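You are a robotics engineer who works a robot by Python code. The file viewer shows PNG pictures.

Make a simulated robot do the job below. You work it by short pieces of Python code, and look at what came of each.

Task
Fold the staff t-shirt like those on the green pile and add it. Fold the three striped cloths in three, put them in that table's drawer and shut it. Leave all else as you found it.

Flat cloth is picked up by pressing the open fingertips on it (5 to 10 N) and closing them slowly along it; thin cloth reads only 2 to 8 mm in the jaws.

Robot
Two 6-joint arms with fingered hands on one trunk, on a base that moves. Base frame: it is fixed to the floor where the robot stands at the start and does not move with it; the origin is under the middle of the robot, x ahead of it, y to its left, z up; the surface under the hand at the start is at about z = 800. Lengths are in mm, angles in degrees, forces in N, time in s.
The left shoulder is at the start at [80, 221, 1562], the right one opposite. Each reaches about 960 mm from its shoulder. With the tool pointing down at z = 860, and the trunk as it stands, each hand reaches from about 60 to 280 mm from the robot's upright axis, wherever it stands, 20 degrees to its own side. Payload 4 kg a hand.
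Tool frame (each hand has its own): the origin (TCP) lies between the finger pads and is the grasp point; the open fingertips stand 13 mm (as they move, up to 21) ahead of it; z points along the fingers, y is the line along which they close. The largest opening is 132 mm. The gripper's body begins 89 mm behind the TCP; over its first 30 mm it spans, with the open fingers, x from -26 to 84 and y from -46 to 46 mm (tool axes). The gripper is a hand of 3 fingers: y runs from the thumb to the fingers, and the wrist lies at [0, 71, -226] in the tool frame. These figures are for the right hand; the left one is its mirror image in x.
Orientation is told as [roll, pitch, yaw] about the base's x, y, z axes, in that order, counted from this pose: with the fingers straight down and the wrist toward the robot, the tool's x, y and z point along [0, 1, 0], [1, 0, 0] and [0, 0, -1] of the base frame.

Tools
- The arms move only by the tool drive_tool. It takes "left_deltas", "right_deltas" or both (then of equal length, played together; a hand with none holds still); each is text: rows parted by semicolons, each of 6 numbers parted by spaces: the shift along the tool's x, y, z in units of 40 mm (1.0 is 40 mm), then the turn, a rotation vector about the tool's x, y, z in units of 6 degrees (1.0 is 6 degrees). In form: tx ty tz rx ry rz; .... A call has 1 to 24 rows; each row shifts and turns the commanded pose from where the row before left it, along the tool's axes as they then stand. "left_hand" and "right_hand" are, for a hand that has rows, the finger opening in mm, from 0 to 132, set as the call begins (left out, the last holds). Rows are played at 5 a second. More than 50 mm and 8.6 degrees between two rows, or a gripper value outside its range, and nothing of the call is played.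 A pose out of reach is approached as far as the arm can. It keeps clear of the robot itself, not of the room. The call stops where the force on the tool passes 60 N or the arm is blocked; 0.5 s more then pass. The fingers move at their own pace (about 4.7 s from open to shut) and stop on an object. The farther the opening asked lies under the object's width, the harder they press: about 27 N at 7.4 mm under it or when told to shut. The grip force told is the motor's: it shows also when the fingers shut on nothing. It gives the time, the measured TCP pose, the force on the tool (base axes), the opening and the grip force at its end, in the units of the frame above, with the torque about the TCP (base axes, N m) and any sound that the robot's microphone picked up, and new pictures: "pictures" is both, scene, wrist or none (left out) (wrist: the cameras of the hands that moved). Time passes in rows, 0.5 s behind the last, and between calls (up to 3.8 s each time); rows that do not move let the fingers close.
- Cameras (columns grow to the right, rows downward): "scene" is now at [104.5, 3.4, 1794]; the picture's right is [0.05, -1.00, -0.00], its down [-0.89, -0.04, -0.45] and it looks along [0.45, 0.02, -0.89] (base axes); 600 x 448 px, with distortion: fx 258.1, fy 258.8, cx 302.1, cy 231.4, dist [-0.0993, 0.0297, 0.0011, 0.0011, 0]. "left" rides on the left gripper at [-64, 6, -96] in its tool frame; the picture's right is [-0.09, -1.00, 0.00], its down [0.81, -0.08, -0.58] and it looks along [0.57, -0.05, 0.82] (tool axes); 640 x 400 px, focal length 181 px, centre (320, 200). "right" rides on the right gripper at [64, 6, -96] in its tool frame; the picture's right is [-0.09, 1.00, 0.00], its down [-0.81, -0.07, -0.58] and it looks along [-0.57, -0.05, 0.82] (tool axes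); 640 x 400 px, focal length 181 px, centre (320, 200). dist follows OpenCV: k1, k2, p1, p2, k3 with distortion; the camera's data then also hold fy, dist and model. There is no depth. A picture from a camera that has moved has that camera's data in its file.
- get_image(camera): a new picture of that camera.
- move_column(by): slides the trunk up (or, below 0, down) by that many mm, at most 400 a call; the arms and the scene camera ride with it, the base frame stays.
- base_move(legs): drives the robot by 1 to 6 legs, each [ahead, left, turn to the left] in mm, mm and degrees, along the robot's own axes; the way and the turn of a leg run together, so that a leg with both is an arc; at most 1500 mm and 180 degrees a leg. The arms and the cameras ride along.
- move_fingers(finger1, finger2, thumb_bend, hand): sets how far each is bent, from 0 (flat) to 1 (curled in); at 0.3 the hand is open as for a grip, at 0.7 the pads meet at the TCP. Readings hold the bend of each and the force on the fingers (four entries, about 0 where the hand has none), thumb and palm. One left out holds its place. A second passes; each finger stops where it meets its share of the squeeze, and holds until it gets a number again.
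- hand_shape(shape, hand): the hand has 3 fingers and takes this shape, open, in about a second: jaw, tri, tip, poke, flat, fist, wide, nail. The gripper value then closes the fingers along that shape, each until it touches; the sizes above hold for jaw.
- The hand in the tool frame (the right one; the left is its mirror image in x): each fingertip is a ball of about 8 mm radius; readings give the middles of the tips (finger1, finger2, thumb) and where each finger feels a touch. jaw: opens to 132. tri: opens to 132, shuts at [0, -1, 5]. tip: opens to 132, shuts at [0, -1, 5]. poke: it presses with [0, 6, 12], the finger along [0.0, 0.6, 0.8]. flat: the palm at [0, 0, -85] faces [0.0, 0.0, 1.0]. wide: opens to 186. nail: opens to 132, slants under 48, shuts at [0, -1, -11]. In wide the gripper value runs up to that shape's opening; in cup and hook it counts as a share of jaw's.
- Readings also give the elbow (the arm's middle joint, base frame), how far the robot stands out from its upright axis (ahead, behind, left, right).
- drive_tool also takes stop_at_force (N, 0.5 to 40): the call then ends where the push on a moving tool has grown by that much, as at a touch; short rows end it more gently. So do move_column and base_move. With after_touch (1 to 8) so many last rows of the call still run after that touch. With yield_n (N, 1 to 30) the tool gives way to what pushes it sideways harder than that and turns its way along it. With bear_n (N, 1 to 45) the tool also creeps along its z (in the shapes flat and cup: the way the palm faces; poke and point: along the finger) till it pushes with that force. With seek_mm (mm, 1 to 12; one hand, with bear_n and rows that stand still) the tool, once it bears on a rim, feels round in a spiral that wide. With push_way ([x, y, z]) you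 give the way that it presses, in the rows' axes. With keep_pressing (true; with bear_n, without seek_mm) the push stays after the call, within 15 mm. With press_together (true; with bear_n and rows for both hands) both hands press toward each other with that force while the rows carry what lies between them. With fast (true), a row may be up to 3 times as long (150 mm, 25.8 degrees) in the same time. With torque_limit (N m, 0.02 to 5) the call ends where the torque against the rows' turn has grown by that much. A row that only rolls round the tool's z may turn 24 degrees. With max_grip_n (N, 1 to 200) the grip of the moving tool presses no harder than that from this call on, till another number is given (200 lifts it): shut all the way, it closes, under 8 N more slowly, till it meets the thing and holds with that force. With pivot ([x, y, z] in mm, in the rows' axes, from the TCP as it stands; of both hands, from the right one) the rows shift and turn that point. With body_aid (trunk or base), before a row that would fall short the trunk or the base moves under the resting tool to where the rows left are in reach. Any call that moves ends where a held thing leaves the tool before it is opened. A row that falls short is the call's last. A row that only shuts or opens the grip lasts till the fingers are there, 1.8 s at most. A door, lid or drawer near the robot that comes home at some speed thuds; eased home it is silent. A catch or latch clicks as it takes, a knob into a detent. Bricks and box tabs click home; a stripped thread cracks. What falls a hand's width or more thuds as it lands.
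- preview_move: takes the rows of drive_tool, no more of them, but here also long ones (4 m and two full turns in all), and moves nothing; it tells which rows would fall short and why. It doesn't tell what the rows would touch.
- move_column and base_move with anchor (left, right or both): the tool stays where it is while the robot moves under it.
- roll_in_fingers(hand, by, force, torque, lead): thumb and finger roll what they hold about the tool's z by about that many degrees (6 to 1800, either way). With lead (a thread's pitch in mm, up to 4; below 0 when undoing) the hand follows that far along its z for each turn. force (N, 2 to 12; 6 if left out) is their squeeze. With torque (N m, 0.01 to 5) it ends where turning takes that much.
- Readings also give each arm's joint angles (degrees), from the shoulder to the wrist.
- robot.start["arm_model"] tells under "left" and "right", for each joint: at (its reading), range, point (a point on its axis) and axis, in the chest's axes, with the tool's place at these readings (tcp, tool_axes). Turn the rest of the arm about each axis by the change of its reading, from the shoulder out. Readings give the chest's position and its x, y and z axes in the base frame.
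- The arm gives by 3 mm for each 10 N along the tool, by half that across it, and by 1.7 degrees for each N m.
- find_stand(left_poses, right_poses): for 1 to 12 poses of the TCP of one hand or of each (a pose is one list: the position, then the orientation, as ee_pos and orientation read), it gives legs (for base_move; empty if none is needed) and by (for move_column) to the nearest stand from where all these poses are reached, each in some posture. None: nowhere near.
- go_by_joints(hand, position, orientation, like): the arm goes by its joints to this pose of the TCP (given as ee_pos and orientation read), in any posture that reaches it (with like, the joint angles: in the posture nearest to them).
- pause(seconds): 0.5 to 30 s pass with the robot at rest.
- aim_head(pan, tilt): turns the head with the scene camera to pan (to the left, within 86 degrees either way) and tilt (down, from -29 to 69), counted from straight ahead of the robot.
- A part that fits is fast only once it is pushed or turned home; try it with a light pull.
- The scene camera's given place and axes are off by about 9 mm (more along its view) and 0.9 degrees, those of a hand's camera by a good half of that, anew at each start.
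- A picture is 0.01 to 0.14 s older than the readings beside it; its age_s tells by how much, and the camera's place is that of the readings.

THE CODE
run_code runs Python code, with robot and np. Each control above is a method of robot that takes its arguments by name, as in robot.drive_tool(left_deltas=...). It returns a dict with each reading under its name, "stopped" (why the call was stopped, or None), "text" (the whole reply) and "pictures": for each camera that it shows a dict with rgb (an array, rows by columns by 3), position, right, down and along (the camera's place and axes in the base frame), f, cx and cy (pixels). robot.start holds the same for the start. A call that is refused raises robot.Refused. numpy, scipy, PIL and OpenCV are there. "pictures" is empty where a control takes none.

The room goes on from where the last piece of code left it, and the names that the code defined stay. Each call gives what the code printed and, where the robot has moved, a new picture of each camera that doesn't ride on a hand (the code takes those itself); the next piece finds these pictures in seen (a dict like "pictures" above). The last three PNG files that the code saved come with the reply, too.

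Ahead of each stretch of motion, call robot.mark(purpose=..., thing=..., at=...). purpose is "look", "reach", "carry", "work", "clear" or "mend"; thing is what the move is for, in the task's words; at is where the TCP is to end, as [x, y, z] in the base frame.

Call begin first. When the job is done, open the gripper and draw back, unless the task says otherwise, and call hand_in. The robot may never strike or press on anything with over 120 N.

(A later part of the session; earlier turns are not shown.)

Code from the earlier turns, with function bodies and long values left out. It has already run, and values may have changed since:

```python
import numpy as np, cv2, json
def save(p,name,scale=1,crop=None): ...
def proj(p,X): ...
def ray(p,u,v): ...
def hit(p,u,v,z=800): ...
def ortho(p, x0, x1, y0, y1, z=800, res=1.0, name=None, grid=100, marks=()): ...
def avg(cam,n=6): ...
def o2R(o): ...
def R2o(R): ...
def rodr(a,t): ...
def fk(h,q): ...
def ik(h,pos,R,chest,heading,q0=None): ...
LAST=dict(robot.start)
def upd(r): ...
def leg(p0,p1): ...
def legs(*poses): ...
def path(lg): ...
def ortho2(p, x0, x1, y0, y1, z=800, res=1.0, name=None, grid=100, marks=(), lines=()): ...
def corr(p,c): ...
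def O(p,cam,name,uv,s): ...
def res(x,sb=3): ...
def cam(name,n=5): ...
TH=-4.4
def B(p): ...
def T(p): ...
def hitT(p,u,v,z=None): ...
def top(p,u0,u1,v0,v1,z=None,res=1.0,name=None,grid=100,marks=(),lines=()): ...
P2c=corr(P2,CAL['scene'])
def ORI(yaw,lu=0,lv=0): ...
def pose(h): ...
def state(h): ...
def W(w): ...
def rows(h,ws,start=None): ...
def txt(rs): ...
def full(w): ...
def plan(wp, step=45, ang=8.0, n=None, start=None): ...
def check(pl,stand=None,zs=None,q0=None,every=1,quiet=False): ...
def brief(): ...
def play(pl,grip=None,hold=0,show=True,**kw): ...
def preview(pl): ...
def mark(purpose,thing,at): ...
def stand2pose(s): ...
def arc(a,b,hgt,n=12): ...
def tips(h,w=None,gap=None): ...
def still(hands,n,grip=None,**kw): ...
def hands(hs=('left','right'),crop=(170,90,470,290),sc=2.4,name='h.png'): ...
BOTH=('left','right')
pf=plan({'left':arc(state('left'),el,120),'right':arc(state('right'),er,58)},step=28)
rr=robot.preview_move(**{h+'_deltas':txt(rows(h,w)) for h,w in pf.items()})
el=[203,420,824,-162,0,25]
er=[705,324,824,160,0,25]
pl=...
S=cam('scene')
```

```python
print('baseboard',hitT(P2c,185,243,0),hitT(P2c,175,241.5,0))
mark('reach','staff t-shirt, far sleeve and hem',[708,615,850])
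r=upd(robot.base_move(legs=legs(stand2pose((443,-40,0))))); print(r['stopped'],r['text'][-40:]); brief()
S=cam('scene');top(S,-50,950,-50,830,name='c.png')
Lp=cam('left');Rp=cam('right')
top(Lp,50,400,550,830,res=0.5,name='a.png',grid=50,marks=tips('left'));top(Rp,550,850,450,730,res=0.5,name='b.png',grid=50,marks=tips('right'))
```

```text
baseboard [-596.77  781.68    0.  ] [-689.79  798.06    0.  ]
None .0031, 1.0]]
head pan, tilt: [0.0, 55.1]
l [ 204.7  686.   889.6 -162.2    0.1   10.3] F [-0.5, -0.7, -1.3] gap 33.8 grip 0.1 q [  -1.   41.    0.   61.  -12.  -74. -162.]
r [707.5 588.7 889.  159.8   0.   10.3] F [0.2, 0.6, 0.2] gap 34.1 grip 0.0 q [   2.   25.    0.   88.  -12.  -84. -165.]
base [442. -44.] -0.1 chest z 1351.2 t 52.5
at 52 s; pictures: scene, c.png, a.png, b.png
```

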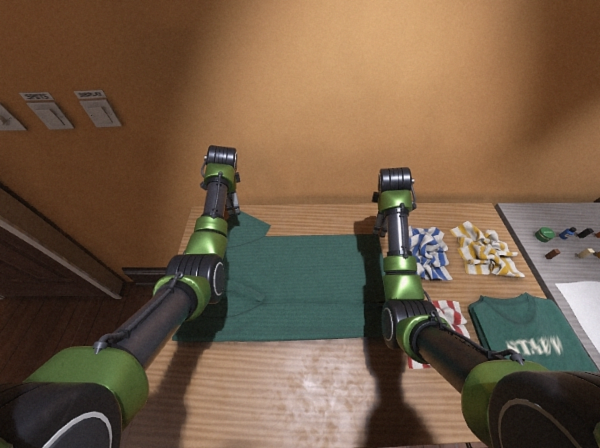

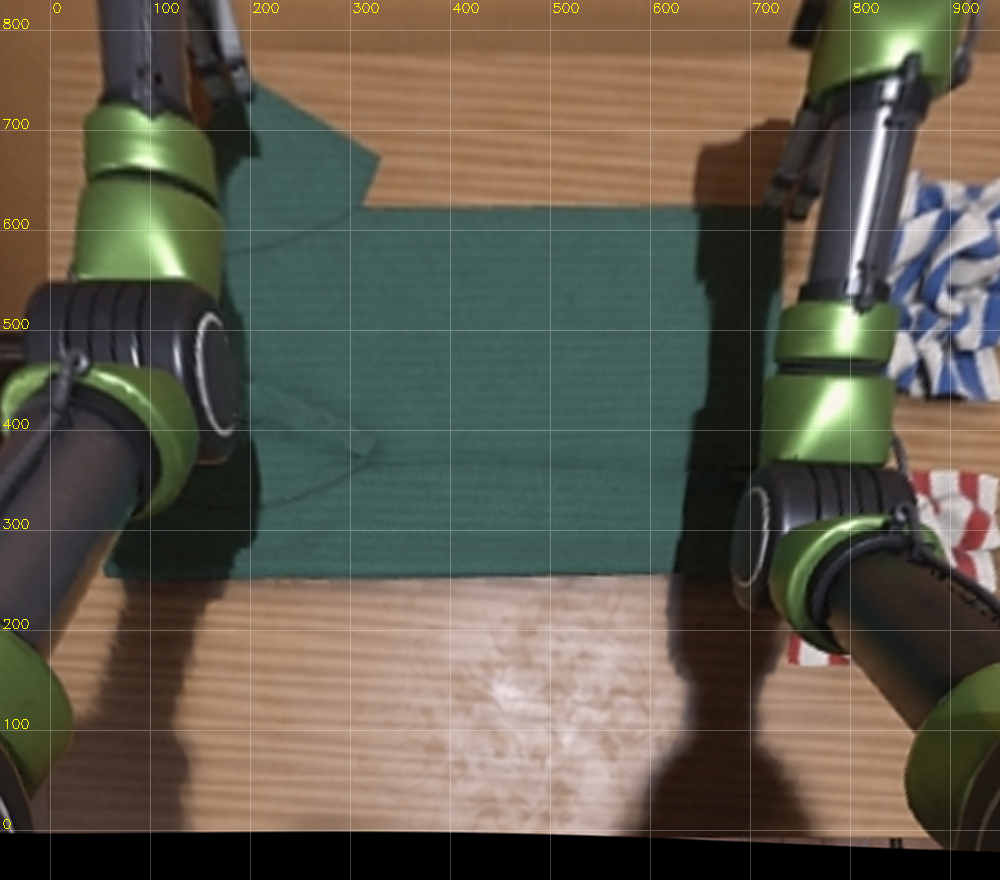

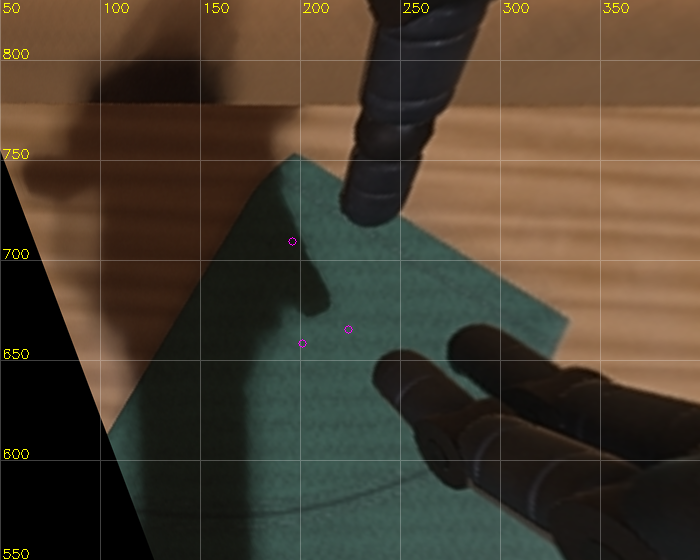

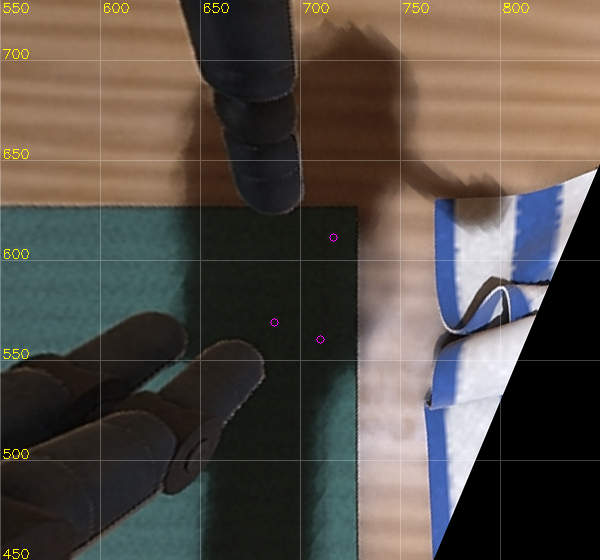

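```python
gl=[204,736,819,-162]; gr=[706,627,819,164]
pl=plan({'left':[[204,730,850,-162,0,2],gl],'right':[[706,622,850,163,0,2],gr]},step=25); check(pl,quiet=True)
play(pl,grip={'left':26,'right':26})
def pinch(hs,shift,force=6.5,n0=3):
    still(hs,n0,bear_n=force)
    args={}
    N=max(5,int(np.ceil(max(LAST[h+'_finger_gap'] for h in hs)/5.6)))
    for h in hs:
        rs=np.zeros((N+2,6)); rs[:N,1]=shift[h]/40/N; args[h+'_deltas']=txt(rs); args[h+'_hand']=0
    r=upd(robot.drive_tool(**args,bear_n=force)); print(r['stopped']); brief()
    for h in hs: print(LAST[h+'_fingertips'])
pinch(BOTH,{'left':12,'right':12})
hands();S=cam('scene');top(S,-50,950,-50,830,name='c.png');
```

```text
left worst 0.0 maxdq 7 elbow zmin 1103
right worst 0.0 maxdq 6 elbow zmin 1020
stopped: None ["left joints allow a turn about the tool's z of: [10.0, -30.0]", "right joints allow a turn about the tool's z of: [140.0, 0.0]"]
l [ 204.2  735.8  819.6 -162.2    0.1    0. ] F [-0.1, 0.3, -0.5] gap 24.7 grip 0.2 q [  -1.   44.    0.   43.  -16.  -49. -155.]
r [705.7 627.3 818.6 163.9   0.1   0.1] F [0.0, 0.2, 0.5] gap 24.7 grip 0.1 q [   3.   22.    0.   79.   -9.  -62. -165.]
base [442. -44.] -0.1 chest z 1351.2 t 54.5
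stopped: None ['left_mean force: [0.13, -0.7, 3.47]', 'right_mean force: [-0.2, -0.35, 3.71]']
None
l [ 207.9  724.9  815.  -162.2    0.    -0.1] F [-0.6, -1.3, 6.3] gap 0.0 grip 26.9 q [  -1.   41.    0.   46.  -16.  -50. -155.]
r [702.5 616.  815.  163.9   0.2  -0.1] F [-0.2, -0.9, 5.0] gap 0.0 grip 26.8 q [   2.   20.    0.   81.  -10.  -62. -165.]
base [442. -44.] -0.1 chest z 1351.2 t 57.8
[[-11.9, 1.9, 4.2], [12.5, 5.0, 4.9], [0.2, -1.2, 2.5]]
[[12.4, 2.1, 3.7], [-12.4, 1.9, 4.1], [-0.2, 0.5, 2.9]]
at 58 s; pictures: scene, h.png, c.png
```

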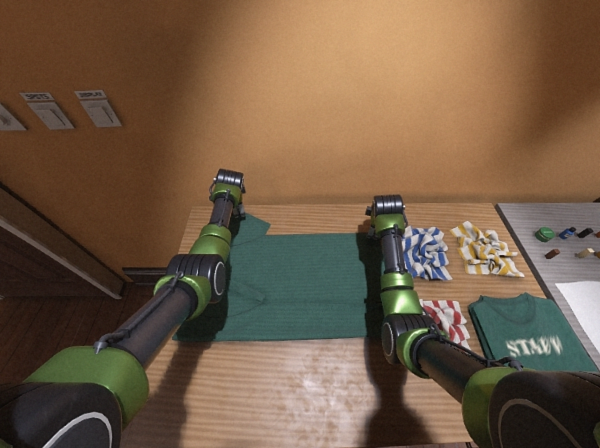

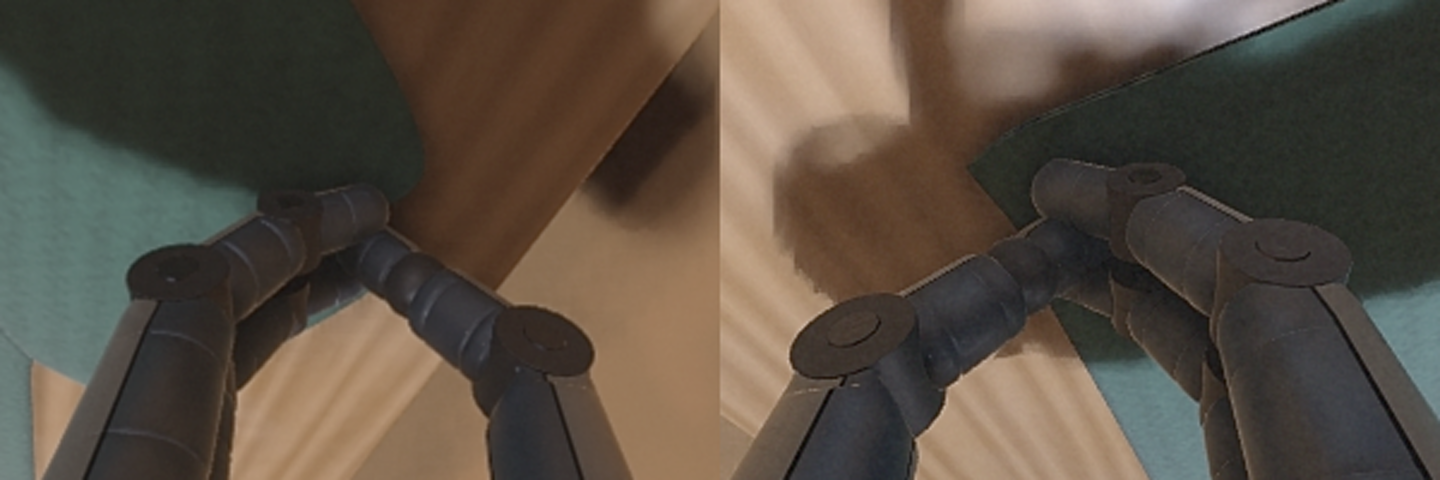

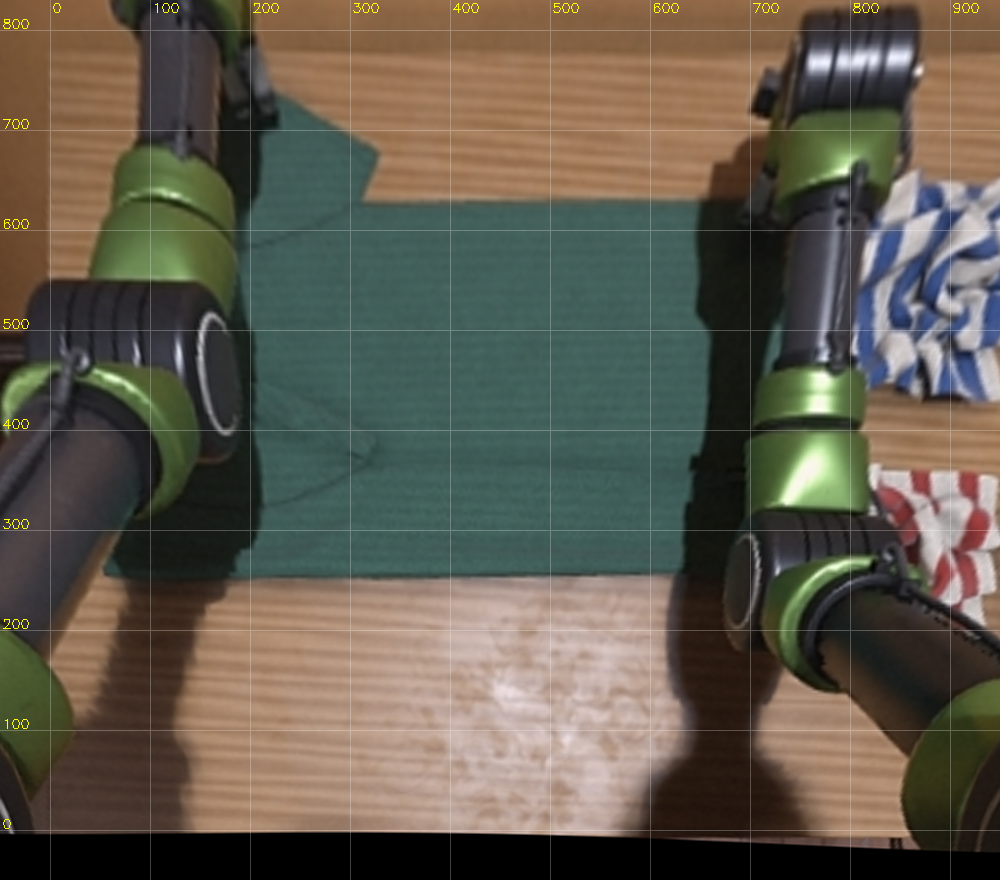

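```python
mark('work','staff t-shirt, far side fold',[702,610,835])
a,b=state('left'),state('right')
play(plan({'left':[a+[0,-4,20,0,0,0]],'right':[b+[0,-3,20,0,0,0]]},step=12))
hands(); print(LAST['left_fingertips'],LAST['right_fingertips'])
```

```text
stopped: None ["left joints allow a turn about the tool's z of: [10.0, -50.0]", "right joints allow a turn about the tool's z of: [110.0, 0.0]"]
l [ 208.   720.   831.2 -162.1    0.1    0. ] F [-0.6, 0.6, -0.3] gap 0.0 grip 27.5 q [  -1.   39.    0.   53.  -15.  -54. -156.]
r [702.9 612.5 832.6 163.9   0.1   0.1] F [0.3, -0.2, -0.5] gap 0.0 grip 3.2 q [   3.   20.    0.   85.   -9.  -66. -166.]
base [442. -44.] -0.1 chest z 1351.2 t 59.8
[[-12.5, 2.6, 2.5], [12.5, 5.0, 4.9], [0.2, -1.2, 2.5]] [[12.4, 2.1, 3.7], [-12.1, 0.5, 3.9], [-0.1, -2.3, 0.4]]
at 60 s; pictures: scene, h.png
```

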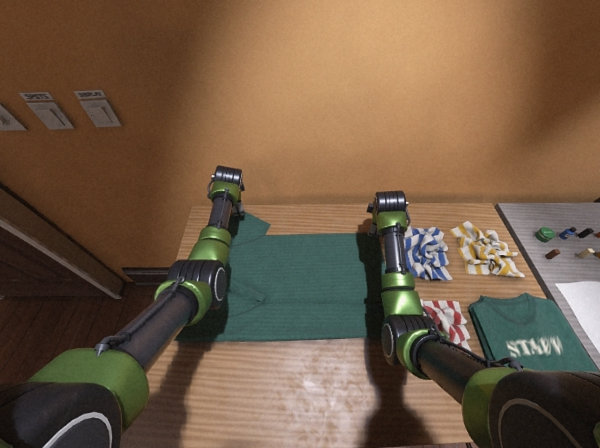

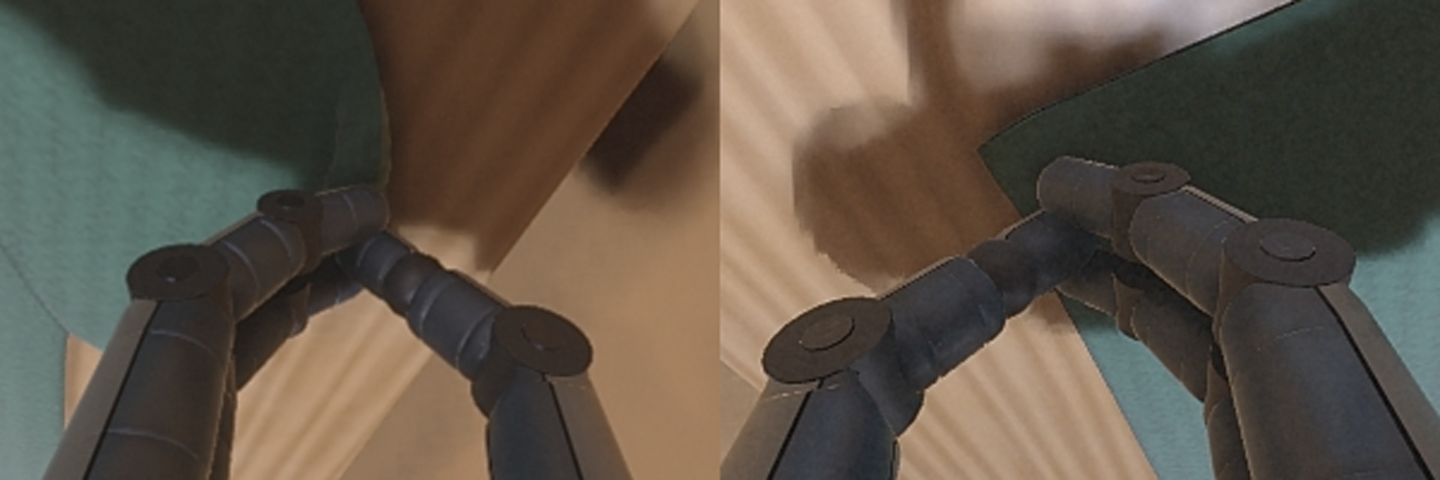

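```python
Rp=cam('right'); print(hitT(Rp,170+(980-720)/2.4,90+147/2.4))
gr=[702,605,819,164]
mark('mend','staff t-shirt, far hem corner',gr)
still(['right'],4,grip=30)
play(plan({'right':[gr]},step=10))
pinch(['right'],{'right':8})
hands();
```

```text
[723.9  633.27 799.  ]
stopped: None ['left_mean force: [-0.72, 0.31, -0.01]', 'right_mean force: [0.44, -0.03, -0.34]']
stopped: None ["right joints allow a turn about the tool's z of: [110.0, 0.0]"]
l [ 208.   719.9  831.1 -162.1    0.1    0. ] F [-1.0, 0.4, 0.1] gap 0.0 grip 27.0 q [  -1.   39.    0.   53.  -15.  -54. -156.]
r [702.  604.4 818.8 163.9   0.1   0.1] F [0.0, 0.2, 0.1] gap 31.2 grip 0.1 q [   2.   18.    0.   85.   -9.  -64. -165.]
base [442. -44.] -0.1 chest z 1351.2 t 62.6
stopped: None ['left_mean force: [-0.67, 0.26, -0.05]', 'right_mean force: [-0.18, -0.41, 3.93]']
None
l [ 207.6  719.6  831.6 -162.1    0.    -0. ] F [-0.5, 0.3, 0.0] gap 0.0 grip 27.7 q [  -1.   39.    0.   53.  -15.  -54. -156.]
r [699.  597.8 815.9 163.9   0.1  -0. ] F [-0.4, -0.4, 6.4] gap 0.0 grip 27.5 q [   2.   17.    0.   86.  -10.  -64. -165.]
base [442. -44.] -0.1 chest z 1351.2 t 66.0
[[11.7, 6.7, 4.5], [-11.9, 6.6, 4.6], [0.0, -4.2, 4.1]]
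at 66 s; pictures: scene, h.png
```

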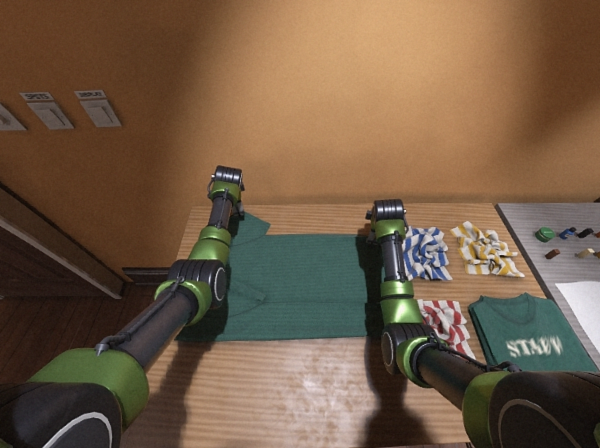

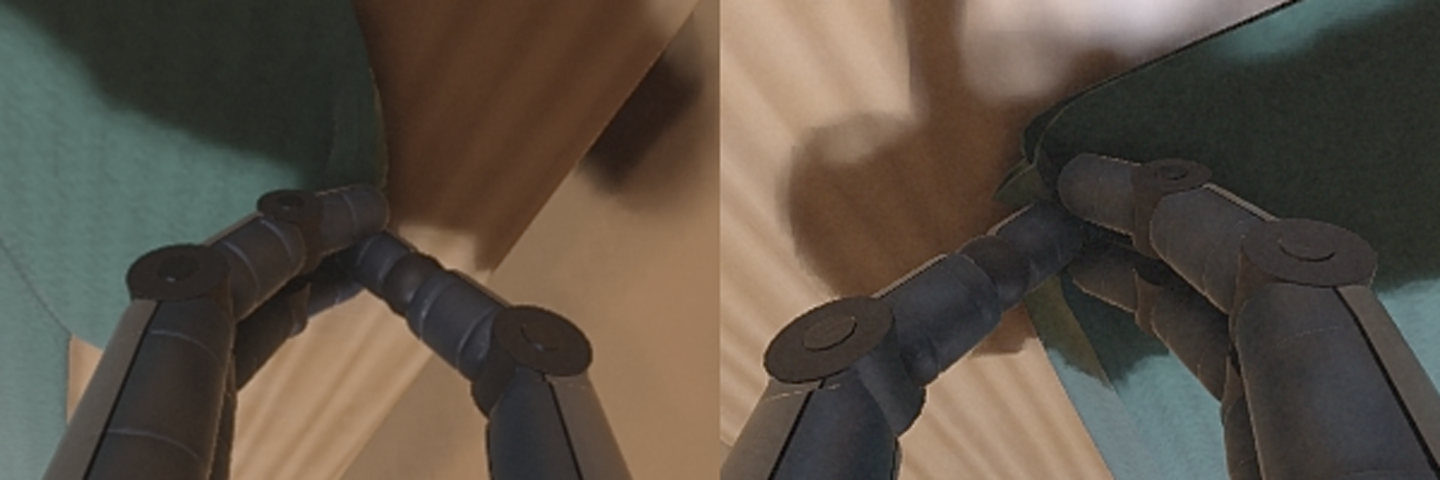

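```python
el=[207,342,828,-162,0,-20]; er=[702,468,826,162,0,-20]
pf=plan({'left':[[207,640,900,-162,0,-2],[207,530,930,-162,0,-8],[207,430,908,-162,0,-14],el],
         'right':[[700,572,845,164,0,-2],[701,532,864,164,0,-8],[702,500,855,163,0,-14],er]},step=28)
check(pf,every=5)
rr=robot.preview_move(**{h+'_deltas':txt(rows(h,w)) for h,w in pf.items()}); print(rr['text'])
if 'every row is in reach' in rr['text']:
    mark('work','staff t-shirt, far side fold',er)
    play(pf)
    S=cam('scene');top(S,-50,950,-50,830,name='c.png'); hands(crop=(0,0,640,400),sc=1.3)
```

```text
l [ 207.  702.  853. -162.    0.   -0.] [  -1.   36.    0.   61.  -14.  -60. -158.] e0 elbow [ 223.  290. 1071.]
l [ 207.  583.  921. -162.    0.   -5.] [  -1.   16.    0.  103.  -13.  -77. -162.] e0 elbow [ 222.  182. 1003.]
l [ 207.  447.  914. -162.    0.  -13.] [  -2.   -9.    0.  130.  -14.  -70. -160.] e0 elbow [218.  19. 975.]
l [ 207.  342.  828. -162.    0.  -20.] [  -4.  -35.    0.  130.  -23.  -40. -146.] e0 elbow [ 207. -142. 1021.]
left worst 0.0 maxdq 10 elbow zmin 975
r [699. 592. 824. 164.   0.  -0.] [   2.   17.    0.   87.  -10.  -65. -165.] e0 elbow [ 666.  183. 1004.]
r [701. 551. 858. 164.   0.  -5.] [   3.    9.    0.  103.   -9.  -68. -166.] e0 elbow [665. 133. 987.]
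r [702. 506. 857. 163.   0. -13.] [   3.   -3.    0.  114.   -9.  -59. -164.] e0 elbow [661.  57. 975.]
r [702. 468. 826. 162.   0. -20.] [   4.  -14.    0.  116.  -12.  -44. -160.] e0 elbow [656. -14. 978.]
right worst 0.0 maxdq 3 elbow zmin 975
every row is in reach
left fingertips at the last pose, as now bent (base frame): [[340.0, -22.0, 822.0], [364.0, -19.0, 822.0], [351.0, -17.0, 825.0]]
right fingertips at the last pose, as now bent (base frame): [[863.0, 59.0, 815.0], [841.0, 68.0, 817.0], [856.0, 73.0, 821.0]]
stopped: None ["left joints allow a turn about the tool's z of: [10.0, -100.0]", "right joints allow a turn about the tool's z of: [110.0, 0.0]"]
l [ 208.   342.2  827.3 -161.9    0.2  -20.1] F [-0.2, 0.9, 0.4] gap 0.0 grip 27.1 q [  -4.  -35.    0.  130.  -24.  -40. -145.]
r [703.7 467.7 823.3 162.4  -0.3 -19.9] F [0.4, 0.1, 1.4] gap 0.0 grip 27.2 q [   4.  -14.    0.  116.  -12.  -44. -160.]
base [442. -44.] -0.1 chest z 1351.3 t 70.6
at 71 s; pictures: scene, c.png, h.png
```

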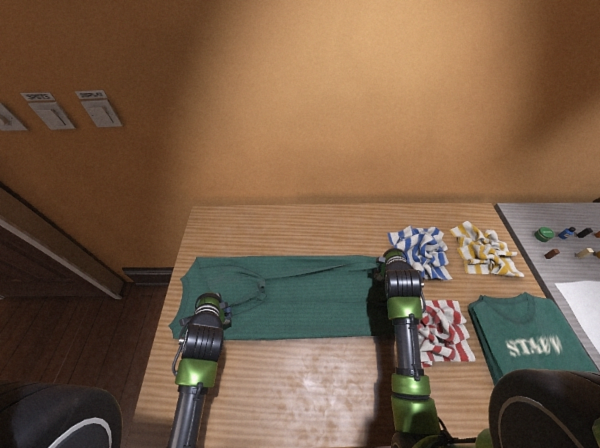

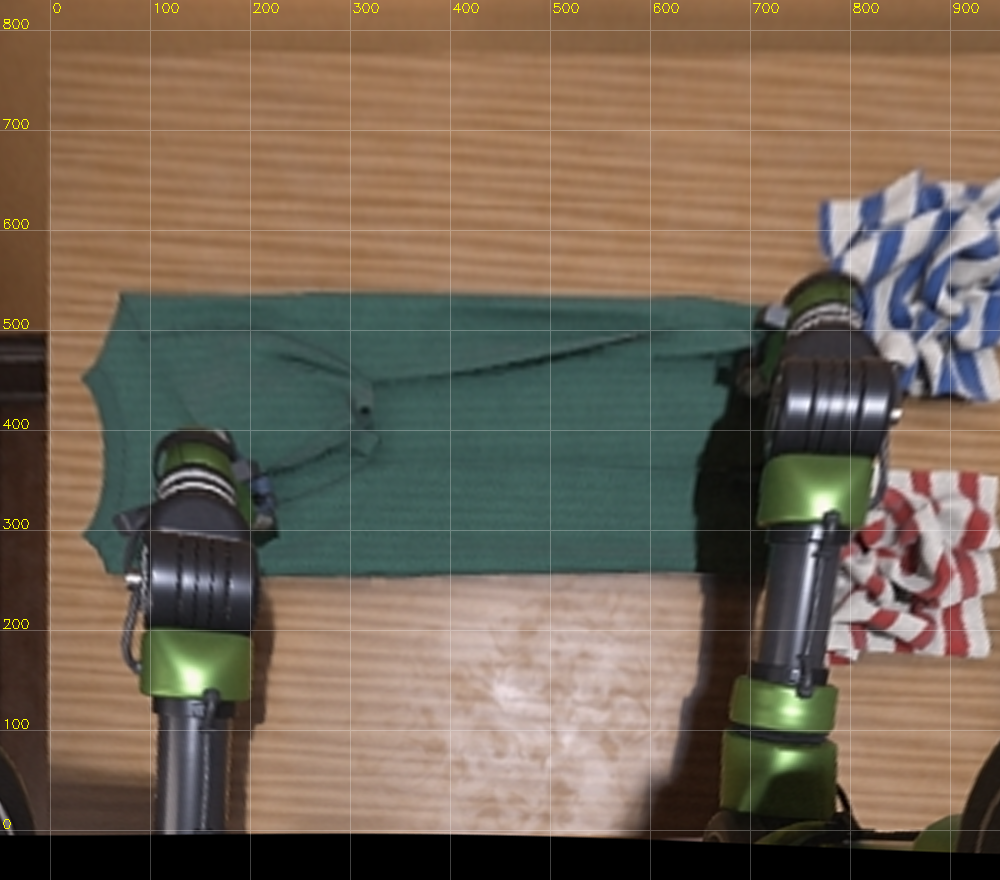

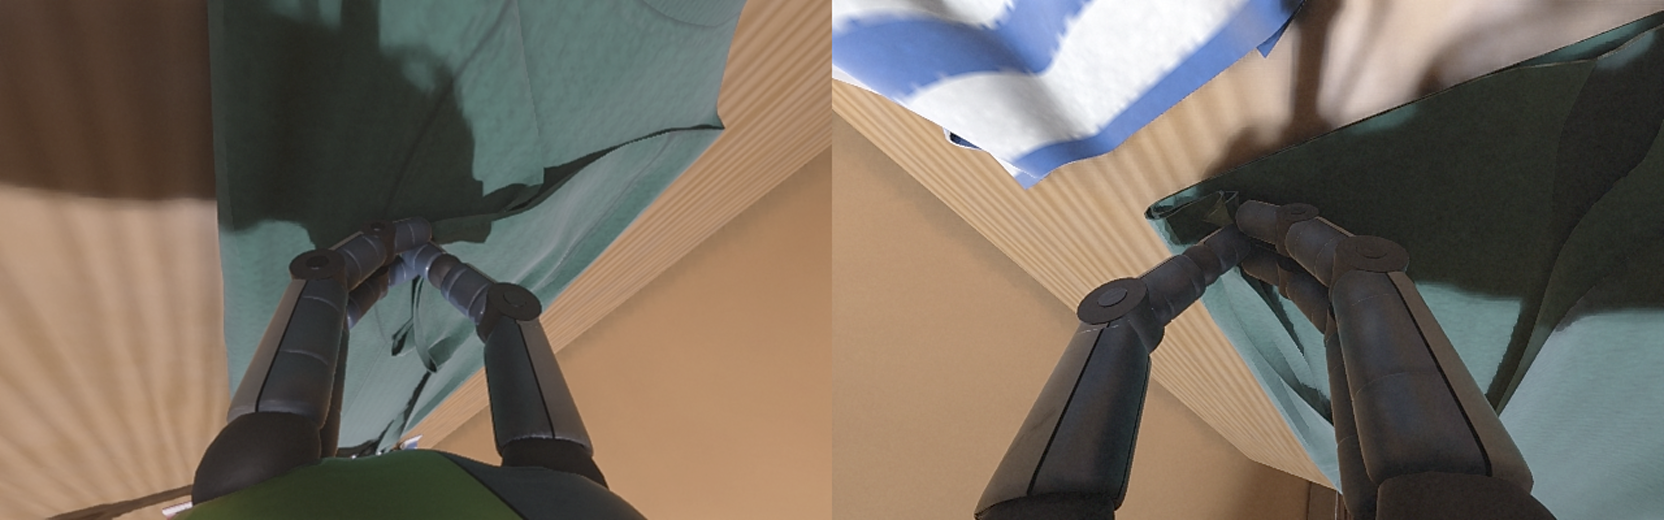

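```python
el=[207,314,827,-162,0,-20]; er=[703,450,824,162,0,-20]
pl=plan({'left':[el],'right':[er]},step=12); preview(pl)
play(pl)
mark('clear','staff t-shirt',[703,410,880])
still(BOTH,3,grip=24)
hands(name='h1.png')
pl=plan({'left':[[207,296,832,-162,0,-16],[207,285,890,-162,0,-4]],'right':[[703,420,826,162,0,-16],[703,400,890,162,0,-4]]},step=25); preview(pl)
play(pl)
S=cam('scene');top(S,-50,950,150,650,res=0.7,name='c.png'); hands(crop=(0,0,640,400),sc=1.3);
```

```text
every row is in reach
left fingertips at the last pose, as now bent (base frame): [[337.0, -50.0, 822.0], [361.0, -47.0, 822.0], [348.0, -46.0, 824.0]]
right fingertips at the last pose, as now bent (base frame): [[861.0, 42.0, 816.0], [839.0, 51.0, 818.0], [854.0, 56.0, 821.0]]
stopped: None ["left joints allow a turn about the tool's z of: [0.0, -100.0]", "right joints allow a turn about the tool's z of: [110.0, 0.0]"]
l [ 206.8  314.7  827.2 -161.9    0.2  -20.2] F [-0.2, 0.8, 0.3] gap 0.0 grip 26.7 q [  -4.  -39.    0.  132.  -26.  -38. -142.]
r [702.7 449.9 823.9 161.8  -0.  -20.4] F [0.8, 0.8, 1.0] gap 0.0 grip 27.0 q [   4.  -17.    0.  118.  -12.  -43. -160.]
base [442. -44.] -0.1 chest z 1351.2 t 71.9
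stopped: None ['left_mean force: [-0.15, 0.95, 0.25]', 'right_mean force: [0.62, 0.54, 0.89]']
every row is in reach
left fingertips at the last pose, as now bent (base frame): [[338.0, -98.0, 883.0], [362.0, -93.0, 884.0], [340.0, -56.0, 887.0]]
right fingertips at the last pose, as now bent (base frame): [[853.0, -22.0, 883.0], [830.0, -13.0, 884.0], [857.0, 21.0, 887.0]]
stopped: None ["left joints allow a turn about the tool's z of: [10.0, -60.0]", "right joints allow a turn about the tool's z of: [70.0, 0.0]"]
l [ 206.4  285.1  889.8 -162.    -0.3   -3.9] F [0.6, 0.1, -0.2] gap 24.5 grip 0.0 q [  -3.  -32.    0.  145.  -14.  -71. -159.]
r [703.6 399.8 889.3 162.1   0.1  -3.9] F [0.3, 0.1, -0.1] gap 24.7 grip 0.0 q [   4.  -12.    0.  131.   -9.  -76. -167.]
base [442. -44.] -0.1 chest z 1351.2 t 74.8
at 75 s; pictures: scene, h1.png, c.png, h.png
```

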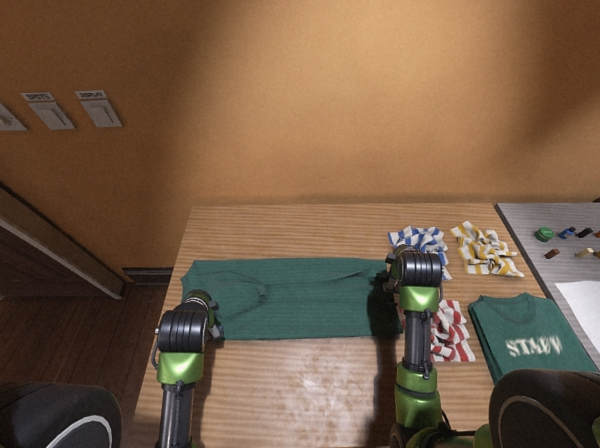

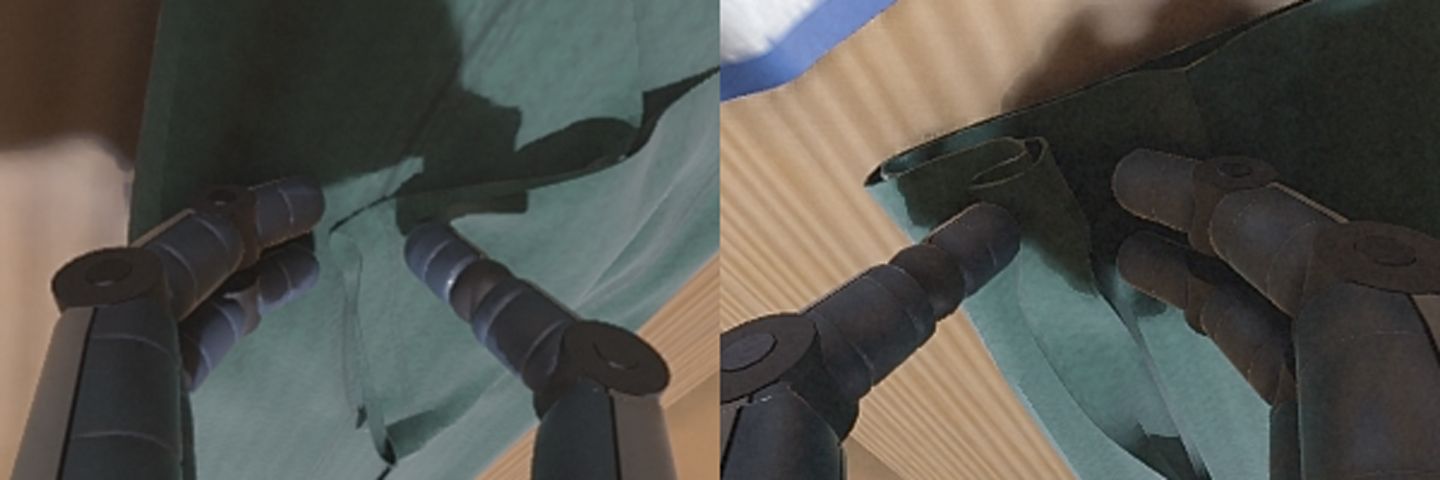

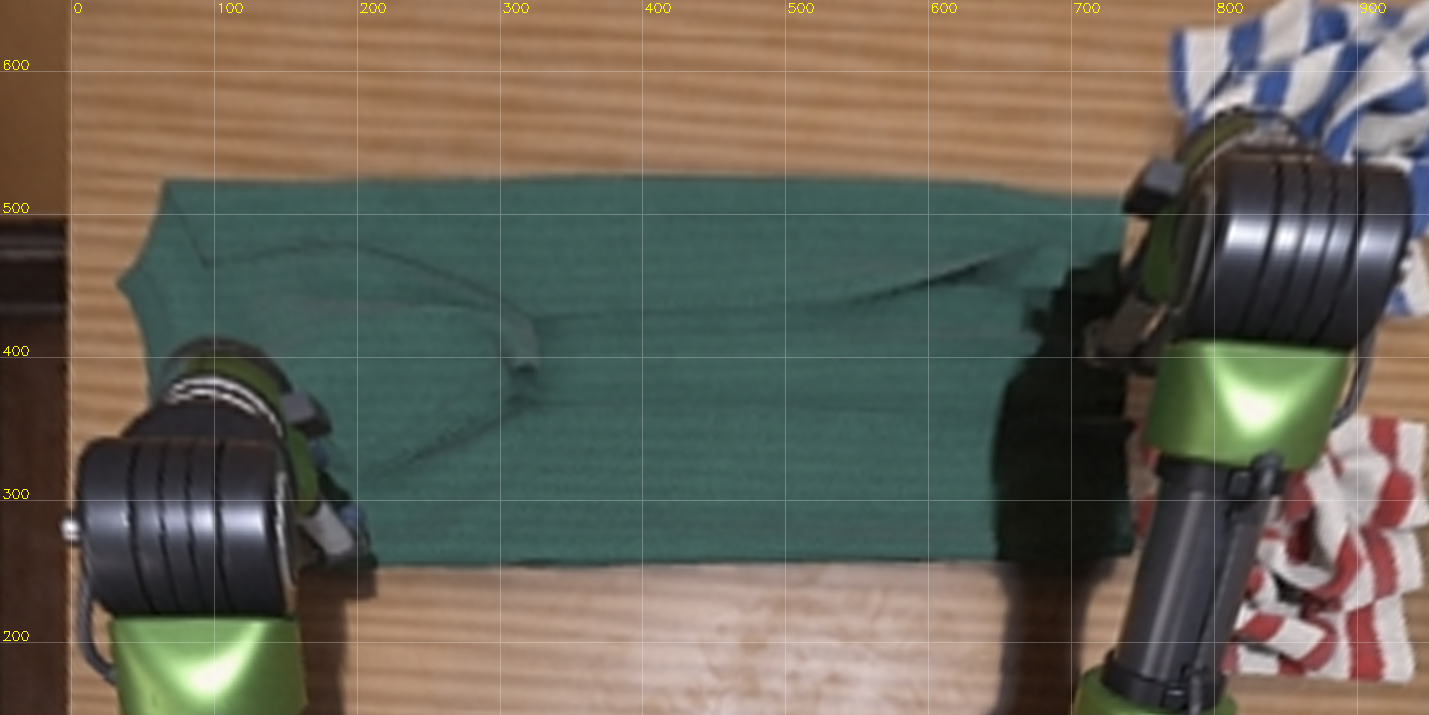

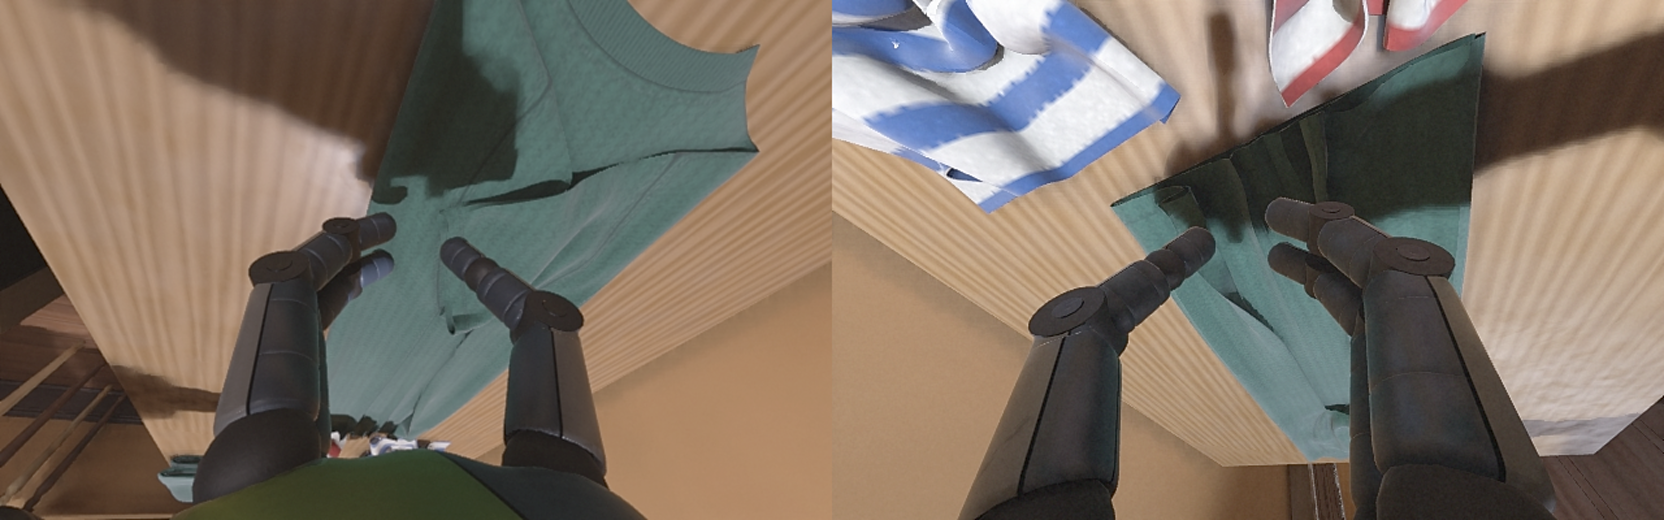

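```python
lg=legs(*[stand2pose(s) for s in [(400,-370,0),(-290,-240,-48),(-320,375,-90),(-45,378,-90)]]); print(lg)
pp=path(lg); pt=T(np.c_[pp[:,:2],np.zeros(len(pp))])
# clearance of the base outline (227 ahead, 290 behind, 240 aside) from the corner leg
cl=[]
for p_,q_ in zip(pp,pt):
    h=np.radians(p_[2]-TH); d=np.array([45,40])-q_[:2]; a=d@[np.cos(h),np.sin(h)]; l=d@[-np.sin(h),np.cos(h)]
    cl.append(np.hypot(max(a-230,-290-a,0),max(abs(l)-240,0)))
print(np.round(cl)[::8],min(cl),pt[:,1].max())
if min(cl)>70:
    mark('reach','staff t-shirt, hem',[400,120,889])
    r=upd(robot.base_move(legs=lg)); print(r['stopped'],r['text'][-40:]); brief()
    S=cam('scene');top(S,-50,950,50,750,res=0.7,name='c.png')
```

```text
[[-326.1, 41.6, 0.1], [-166.7, 703.6, -48.0], [196.8, 598.2, -42.0], [275.0, 3.0, 0.0]]
[156. 148. 139. 143. 173. 206. 162. 153. 160. 179. 202. 170. 147. 134. 135. 160. 120.  98.  97.  98.] 96.53476888828044 378.0347688882808
None  pan, tilt: [0.0, 55.0]
cut short: leg 2
l [ 299.3  625.2  889.7 -253.7   -3.8    0.4] F [-0.2, -0.4, -0.3] gap 24.5 grip 0.0 q [  -3.  -32.    0.  145.  -14.  -71. -159.]
r [399.7 125.3 889.3  70.3  -3.9  -0.1] F [-0.4, -0.1, -0.4] gap 24.7 grip 0.2 q [   4.  -11.    0.  131.   -8.  -76. -167.]
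base [-35. 404.] -91.9 chest z 1351.2 t 85.9
at 86 s; pictures: scene, c.png
```

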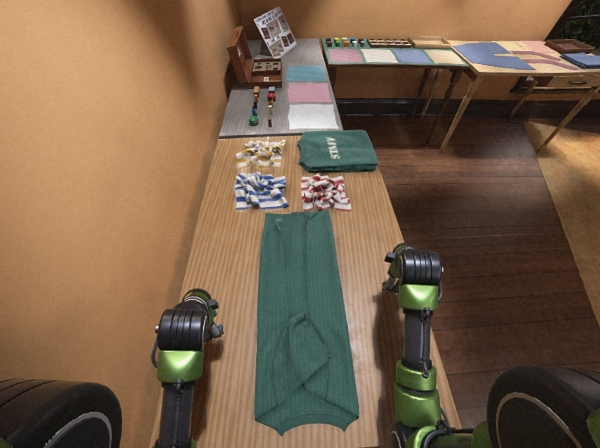

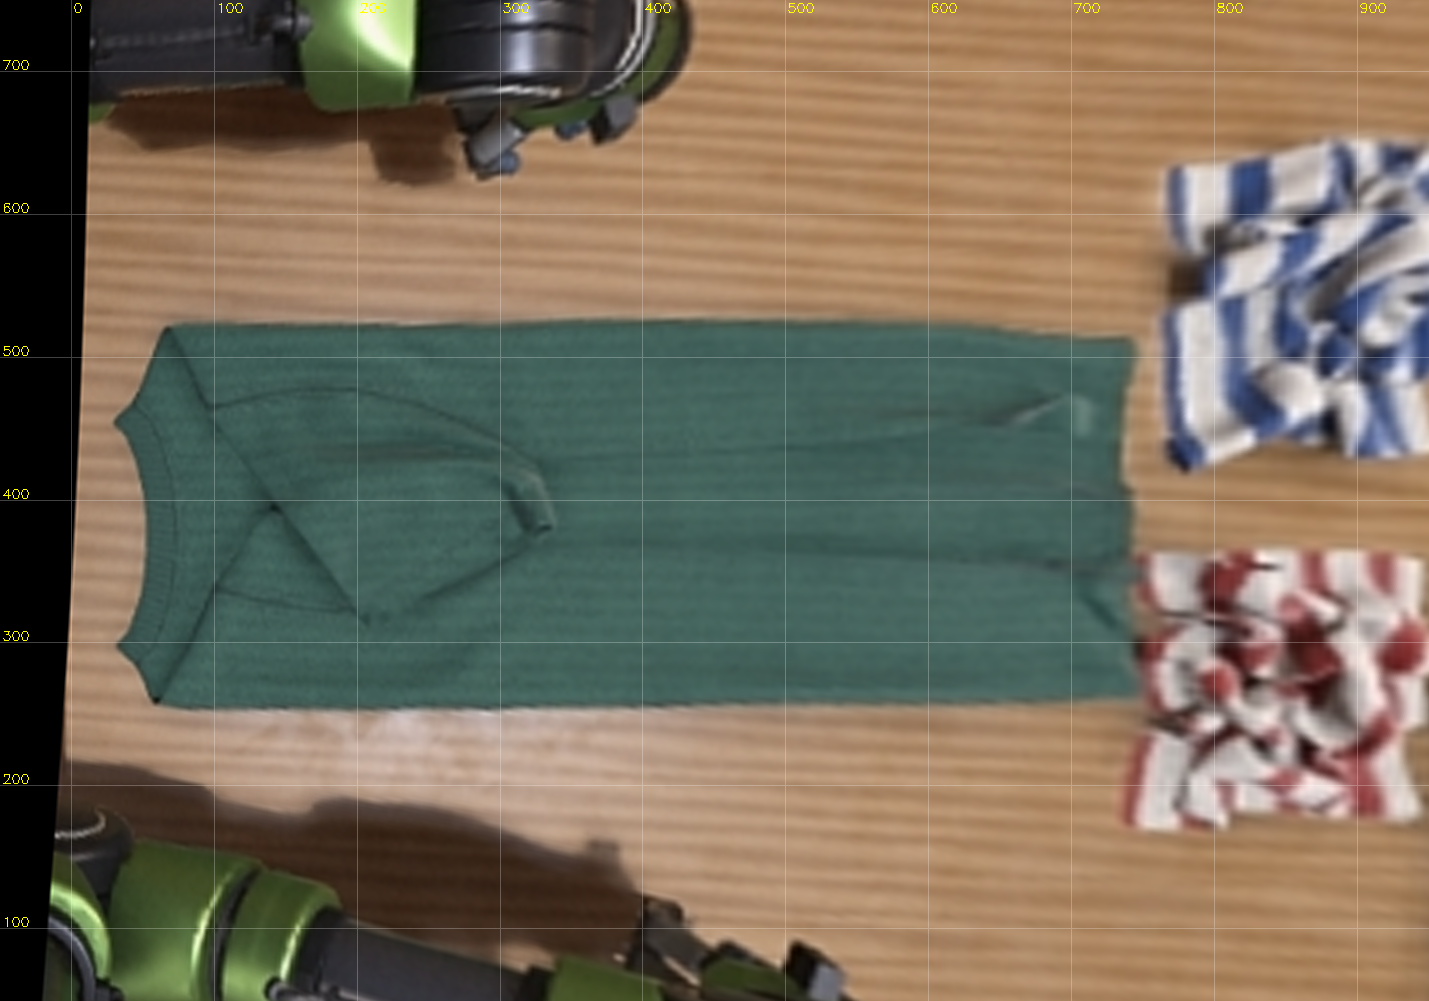

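```python
YREF={'left':-200,'right':100}
gl=[705,484,819,-269]; gr=[705,290,819,87]
pl=plan({'left':[[700,484,862,-269]],'right':[[700,290,862,87]]}); check(pl,every=4); preview(pl)
mark('reach','staff t-shirt, hem',gr)
play(pl,grip={'left':34,'right':34})
Lp=cam('left');Rp=cam('right')
top(Lp,600,820,380,560,res=0.3,name='a.png',grid=50,marks=tips('left',gl,34));top(Rp,600,820,200,380,res=0.3,name='b.png',grid=50,marks=tips('right',gr,34));
```

```text
l [ 339.  611.  887. -255.   -3.    0.] [  -5.  -24.    0.  139.  -14.  -75. -159.] e0 elbow [-64. 635. 993.]
l [ 500.  555.  876. -261.   -2.    0.] [ -10.    3.    0.  114.  -13.  -77. -161.] e0 elbow [106. 609. 979.]
l [ 660.  498.  865. -267.   -0.    0.] [ -11.   28.    0.   76.  -11.  -66. -163.] e0 elbow [ 256.  572. 1040.]
l [ 700.  484.  862. -269.    0.    0.] [ -11.   36.    0.   63.  -11.  -60. -164.] e0 elbow [ 295.  562. 1071.]
left worst 0.0 maxdq 13 elbow zmin 975
r [430. 142. 887.  72.  -3.  -0.] [   1.   -6.    0.  125.  -10.  -77. -166.] e0 elbow [ 32. 179. 975.]
r [550. 208. 876.  79.  -2.  -0.] [  -7.   11.    0.  103.  -11.  -74. -164.] e0 elbow [147. 190. 992.]
r [670. 274. 865.  85.  -0.  -0.] [ -12.   32.    0.   71.  -11.  -63. -164.] e0 elbow [ 261.  219. 1053.]
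r [700. 290. 862.  87.   0.   0.] [ -13.   38.    0.   60.  -10.  -59. -164.] e0 elbow [ 292.  228. 1080.]
right worst 0.0 maxdq 11 elbow zmin 975
every row is in reach
left fingertips at the last pose, as now bent (base frame): [[832.0, 97.0, 858.0], [830.0, 73.0, 858.0], [872.0, 83.0, 859.0]]
right fingertips at the last pose, as now bent (base frame): [[815.0, -118.0, 858.0], [818.0, -94.0, 858.0], [857.0, -111.0, 859.0]]
stopped: None ["left joints allow a turn about the tool's z of: [0.0, -80.0]", "right joints allow a turn about the tool's z of: [70.0, 0.0]"]
l [ 699.2  483.8  863.4 -269.1   -0.     0.1] F [-0.4, -0.1, 0.0] gap 34.1 grip 0.0 q [ -12.   35.    0.   66.  -10.  -62. -164.]
r [698.7 291.  863.5  87.1  -0.2   0.2] F [-0.4, -0.3, -0.3] gap 33.8 grip 0.0 q [ -13.   36.    0.   63.  -11.  -60. -164.]
base [-35. 404.] -91.9 chest z 1351.2 t 88.4
at 88 s; pictures: scene, a.png, b.png
```

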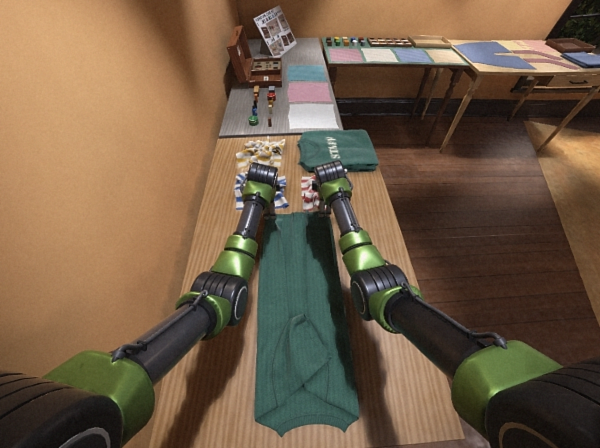

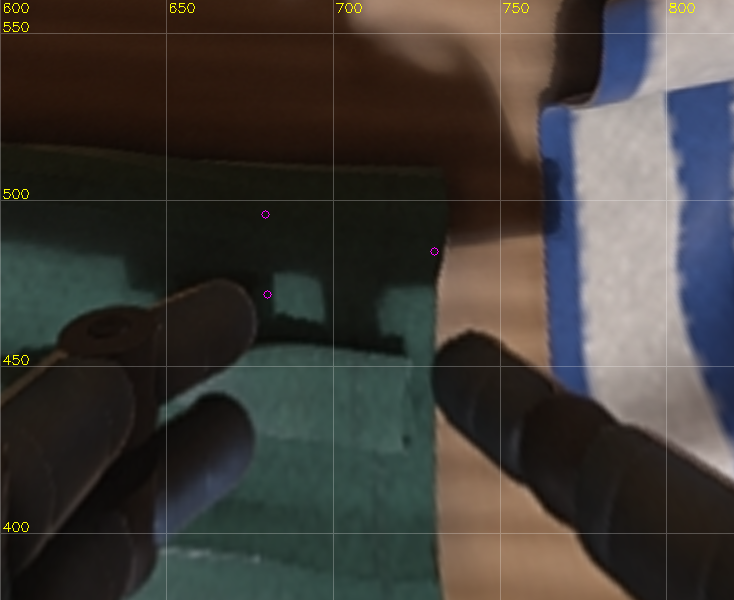

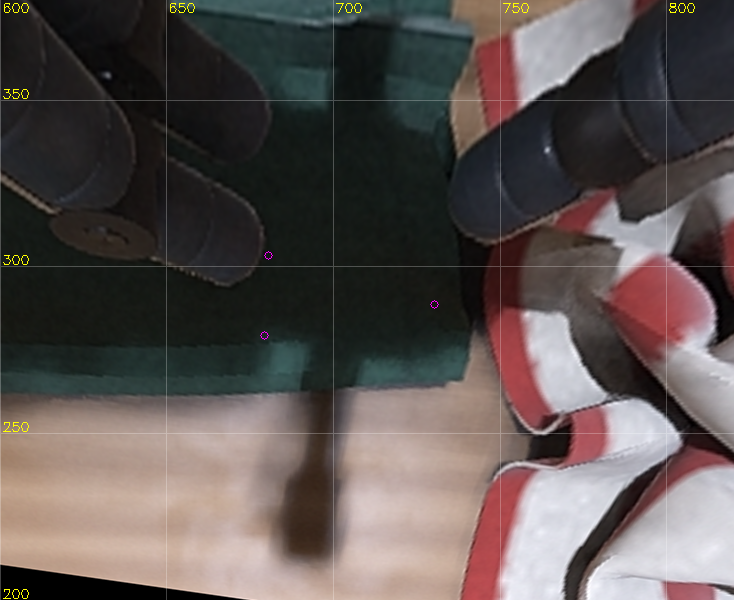

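```python
gl=[698,486,822,-269]; gr=[703,292,821,87]
play(plan({'left':[gl],'right':[gr]},step=16),show=False)
pinch(BOTH,{'left':10,'right':14},force=7.5,n0=4)
hands();
```

```text
stopped: None ["left joints allow a turn about the tool's z of: [0.0, -70.0]", "right joints allow a turn about the tool's z of: [50.0, 0.0]"]
stopped: None ['left_mean force: [-0.76, -0.43, 4.51]', 'right_mean force: [-0.01, -0.4, 4.65]']
None
l [ 688.7  485.4  817.9 -269.1   -0.3    0.2] F [0.1, -0.5, 5.1] gap 0.0 grip 27.0 q [ -12.   33.    0.   62.  -11.  -55. -162.]
r [690.2 292.9 818.2  87.1  -0.1  -0.3] F [-0.7, -0.3, 7.3] gap 1.0 grip 27.5 q [ -13.   35.    0.   57.  -11.  -54. -162.]
base [-35. 404.] -91.9 chest z 1351.2 t 93.6
[[-11.8, 10.7, 4.8], [11.7, 9.7, 5.3], [0.2, -6.7, 3.9]]
[[12.4, 5.7, 5.1], [-12.4, 4.6, 4.8], [-0.4, -12.4, 4.4]]
at 94 s; pictures: scene, h.png
```

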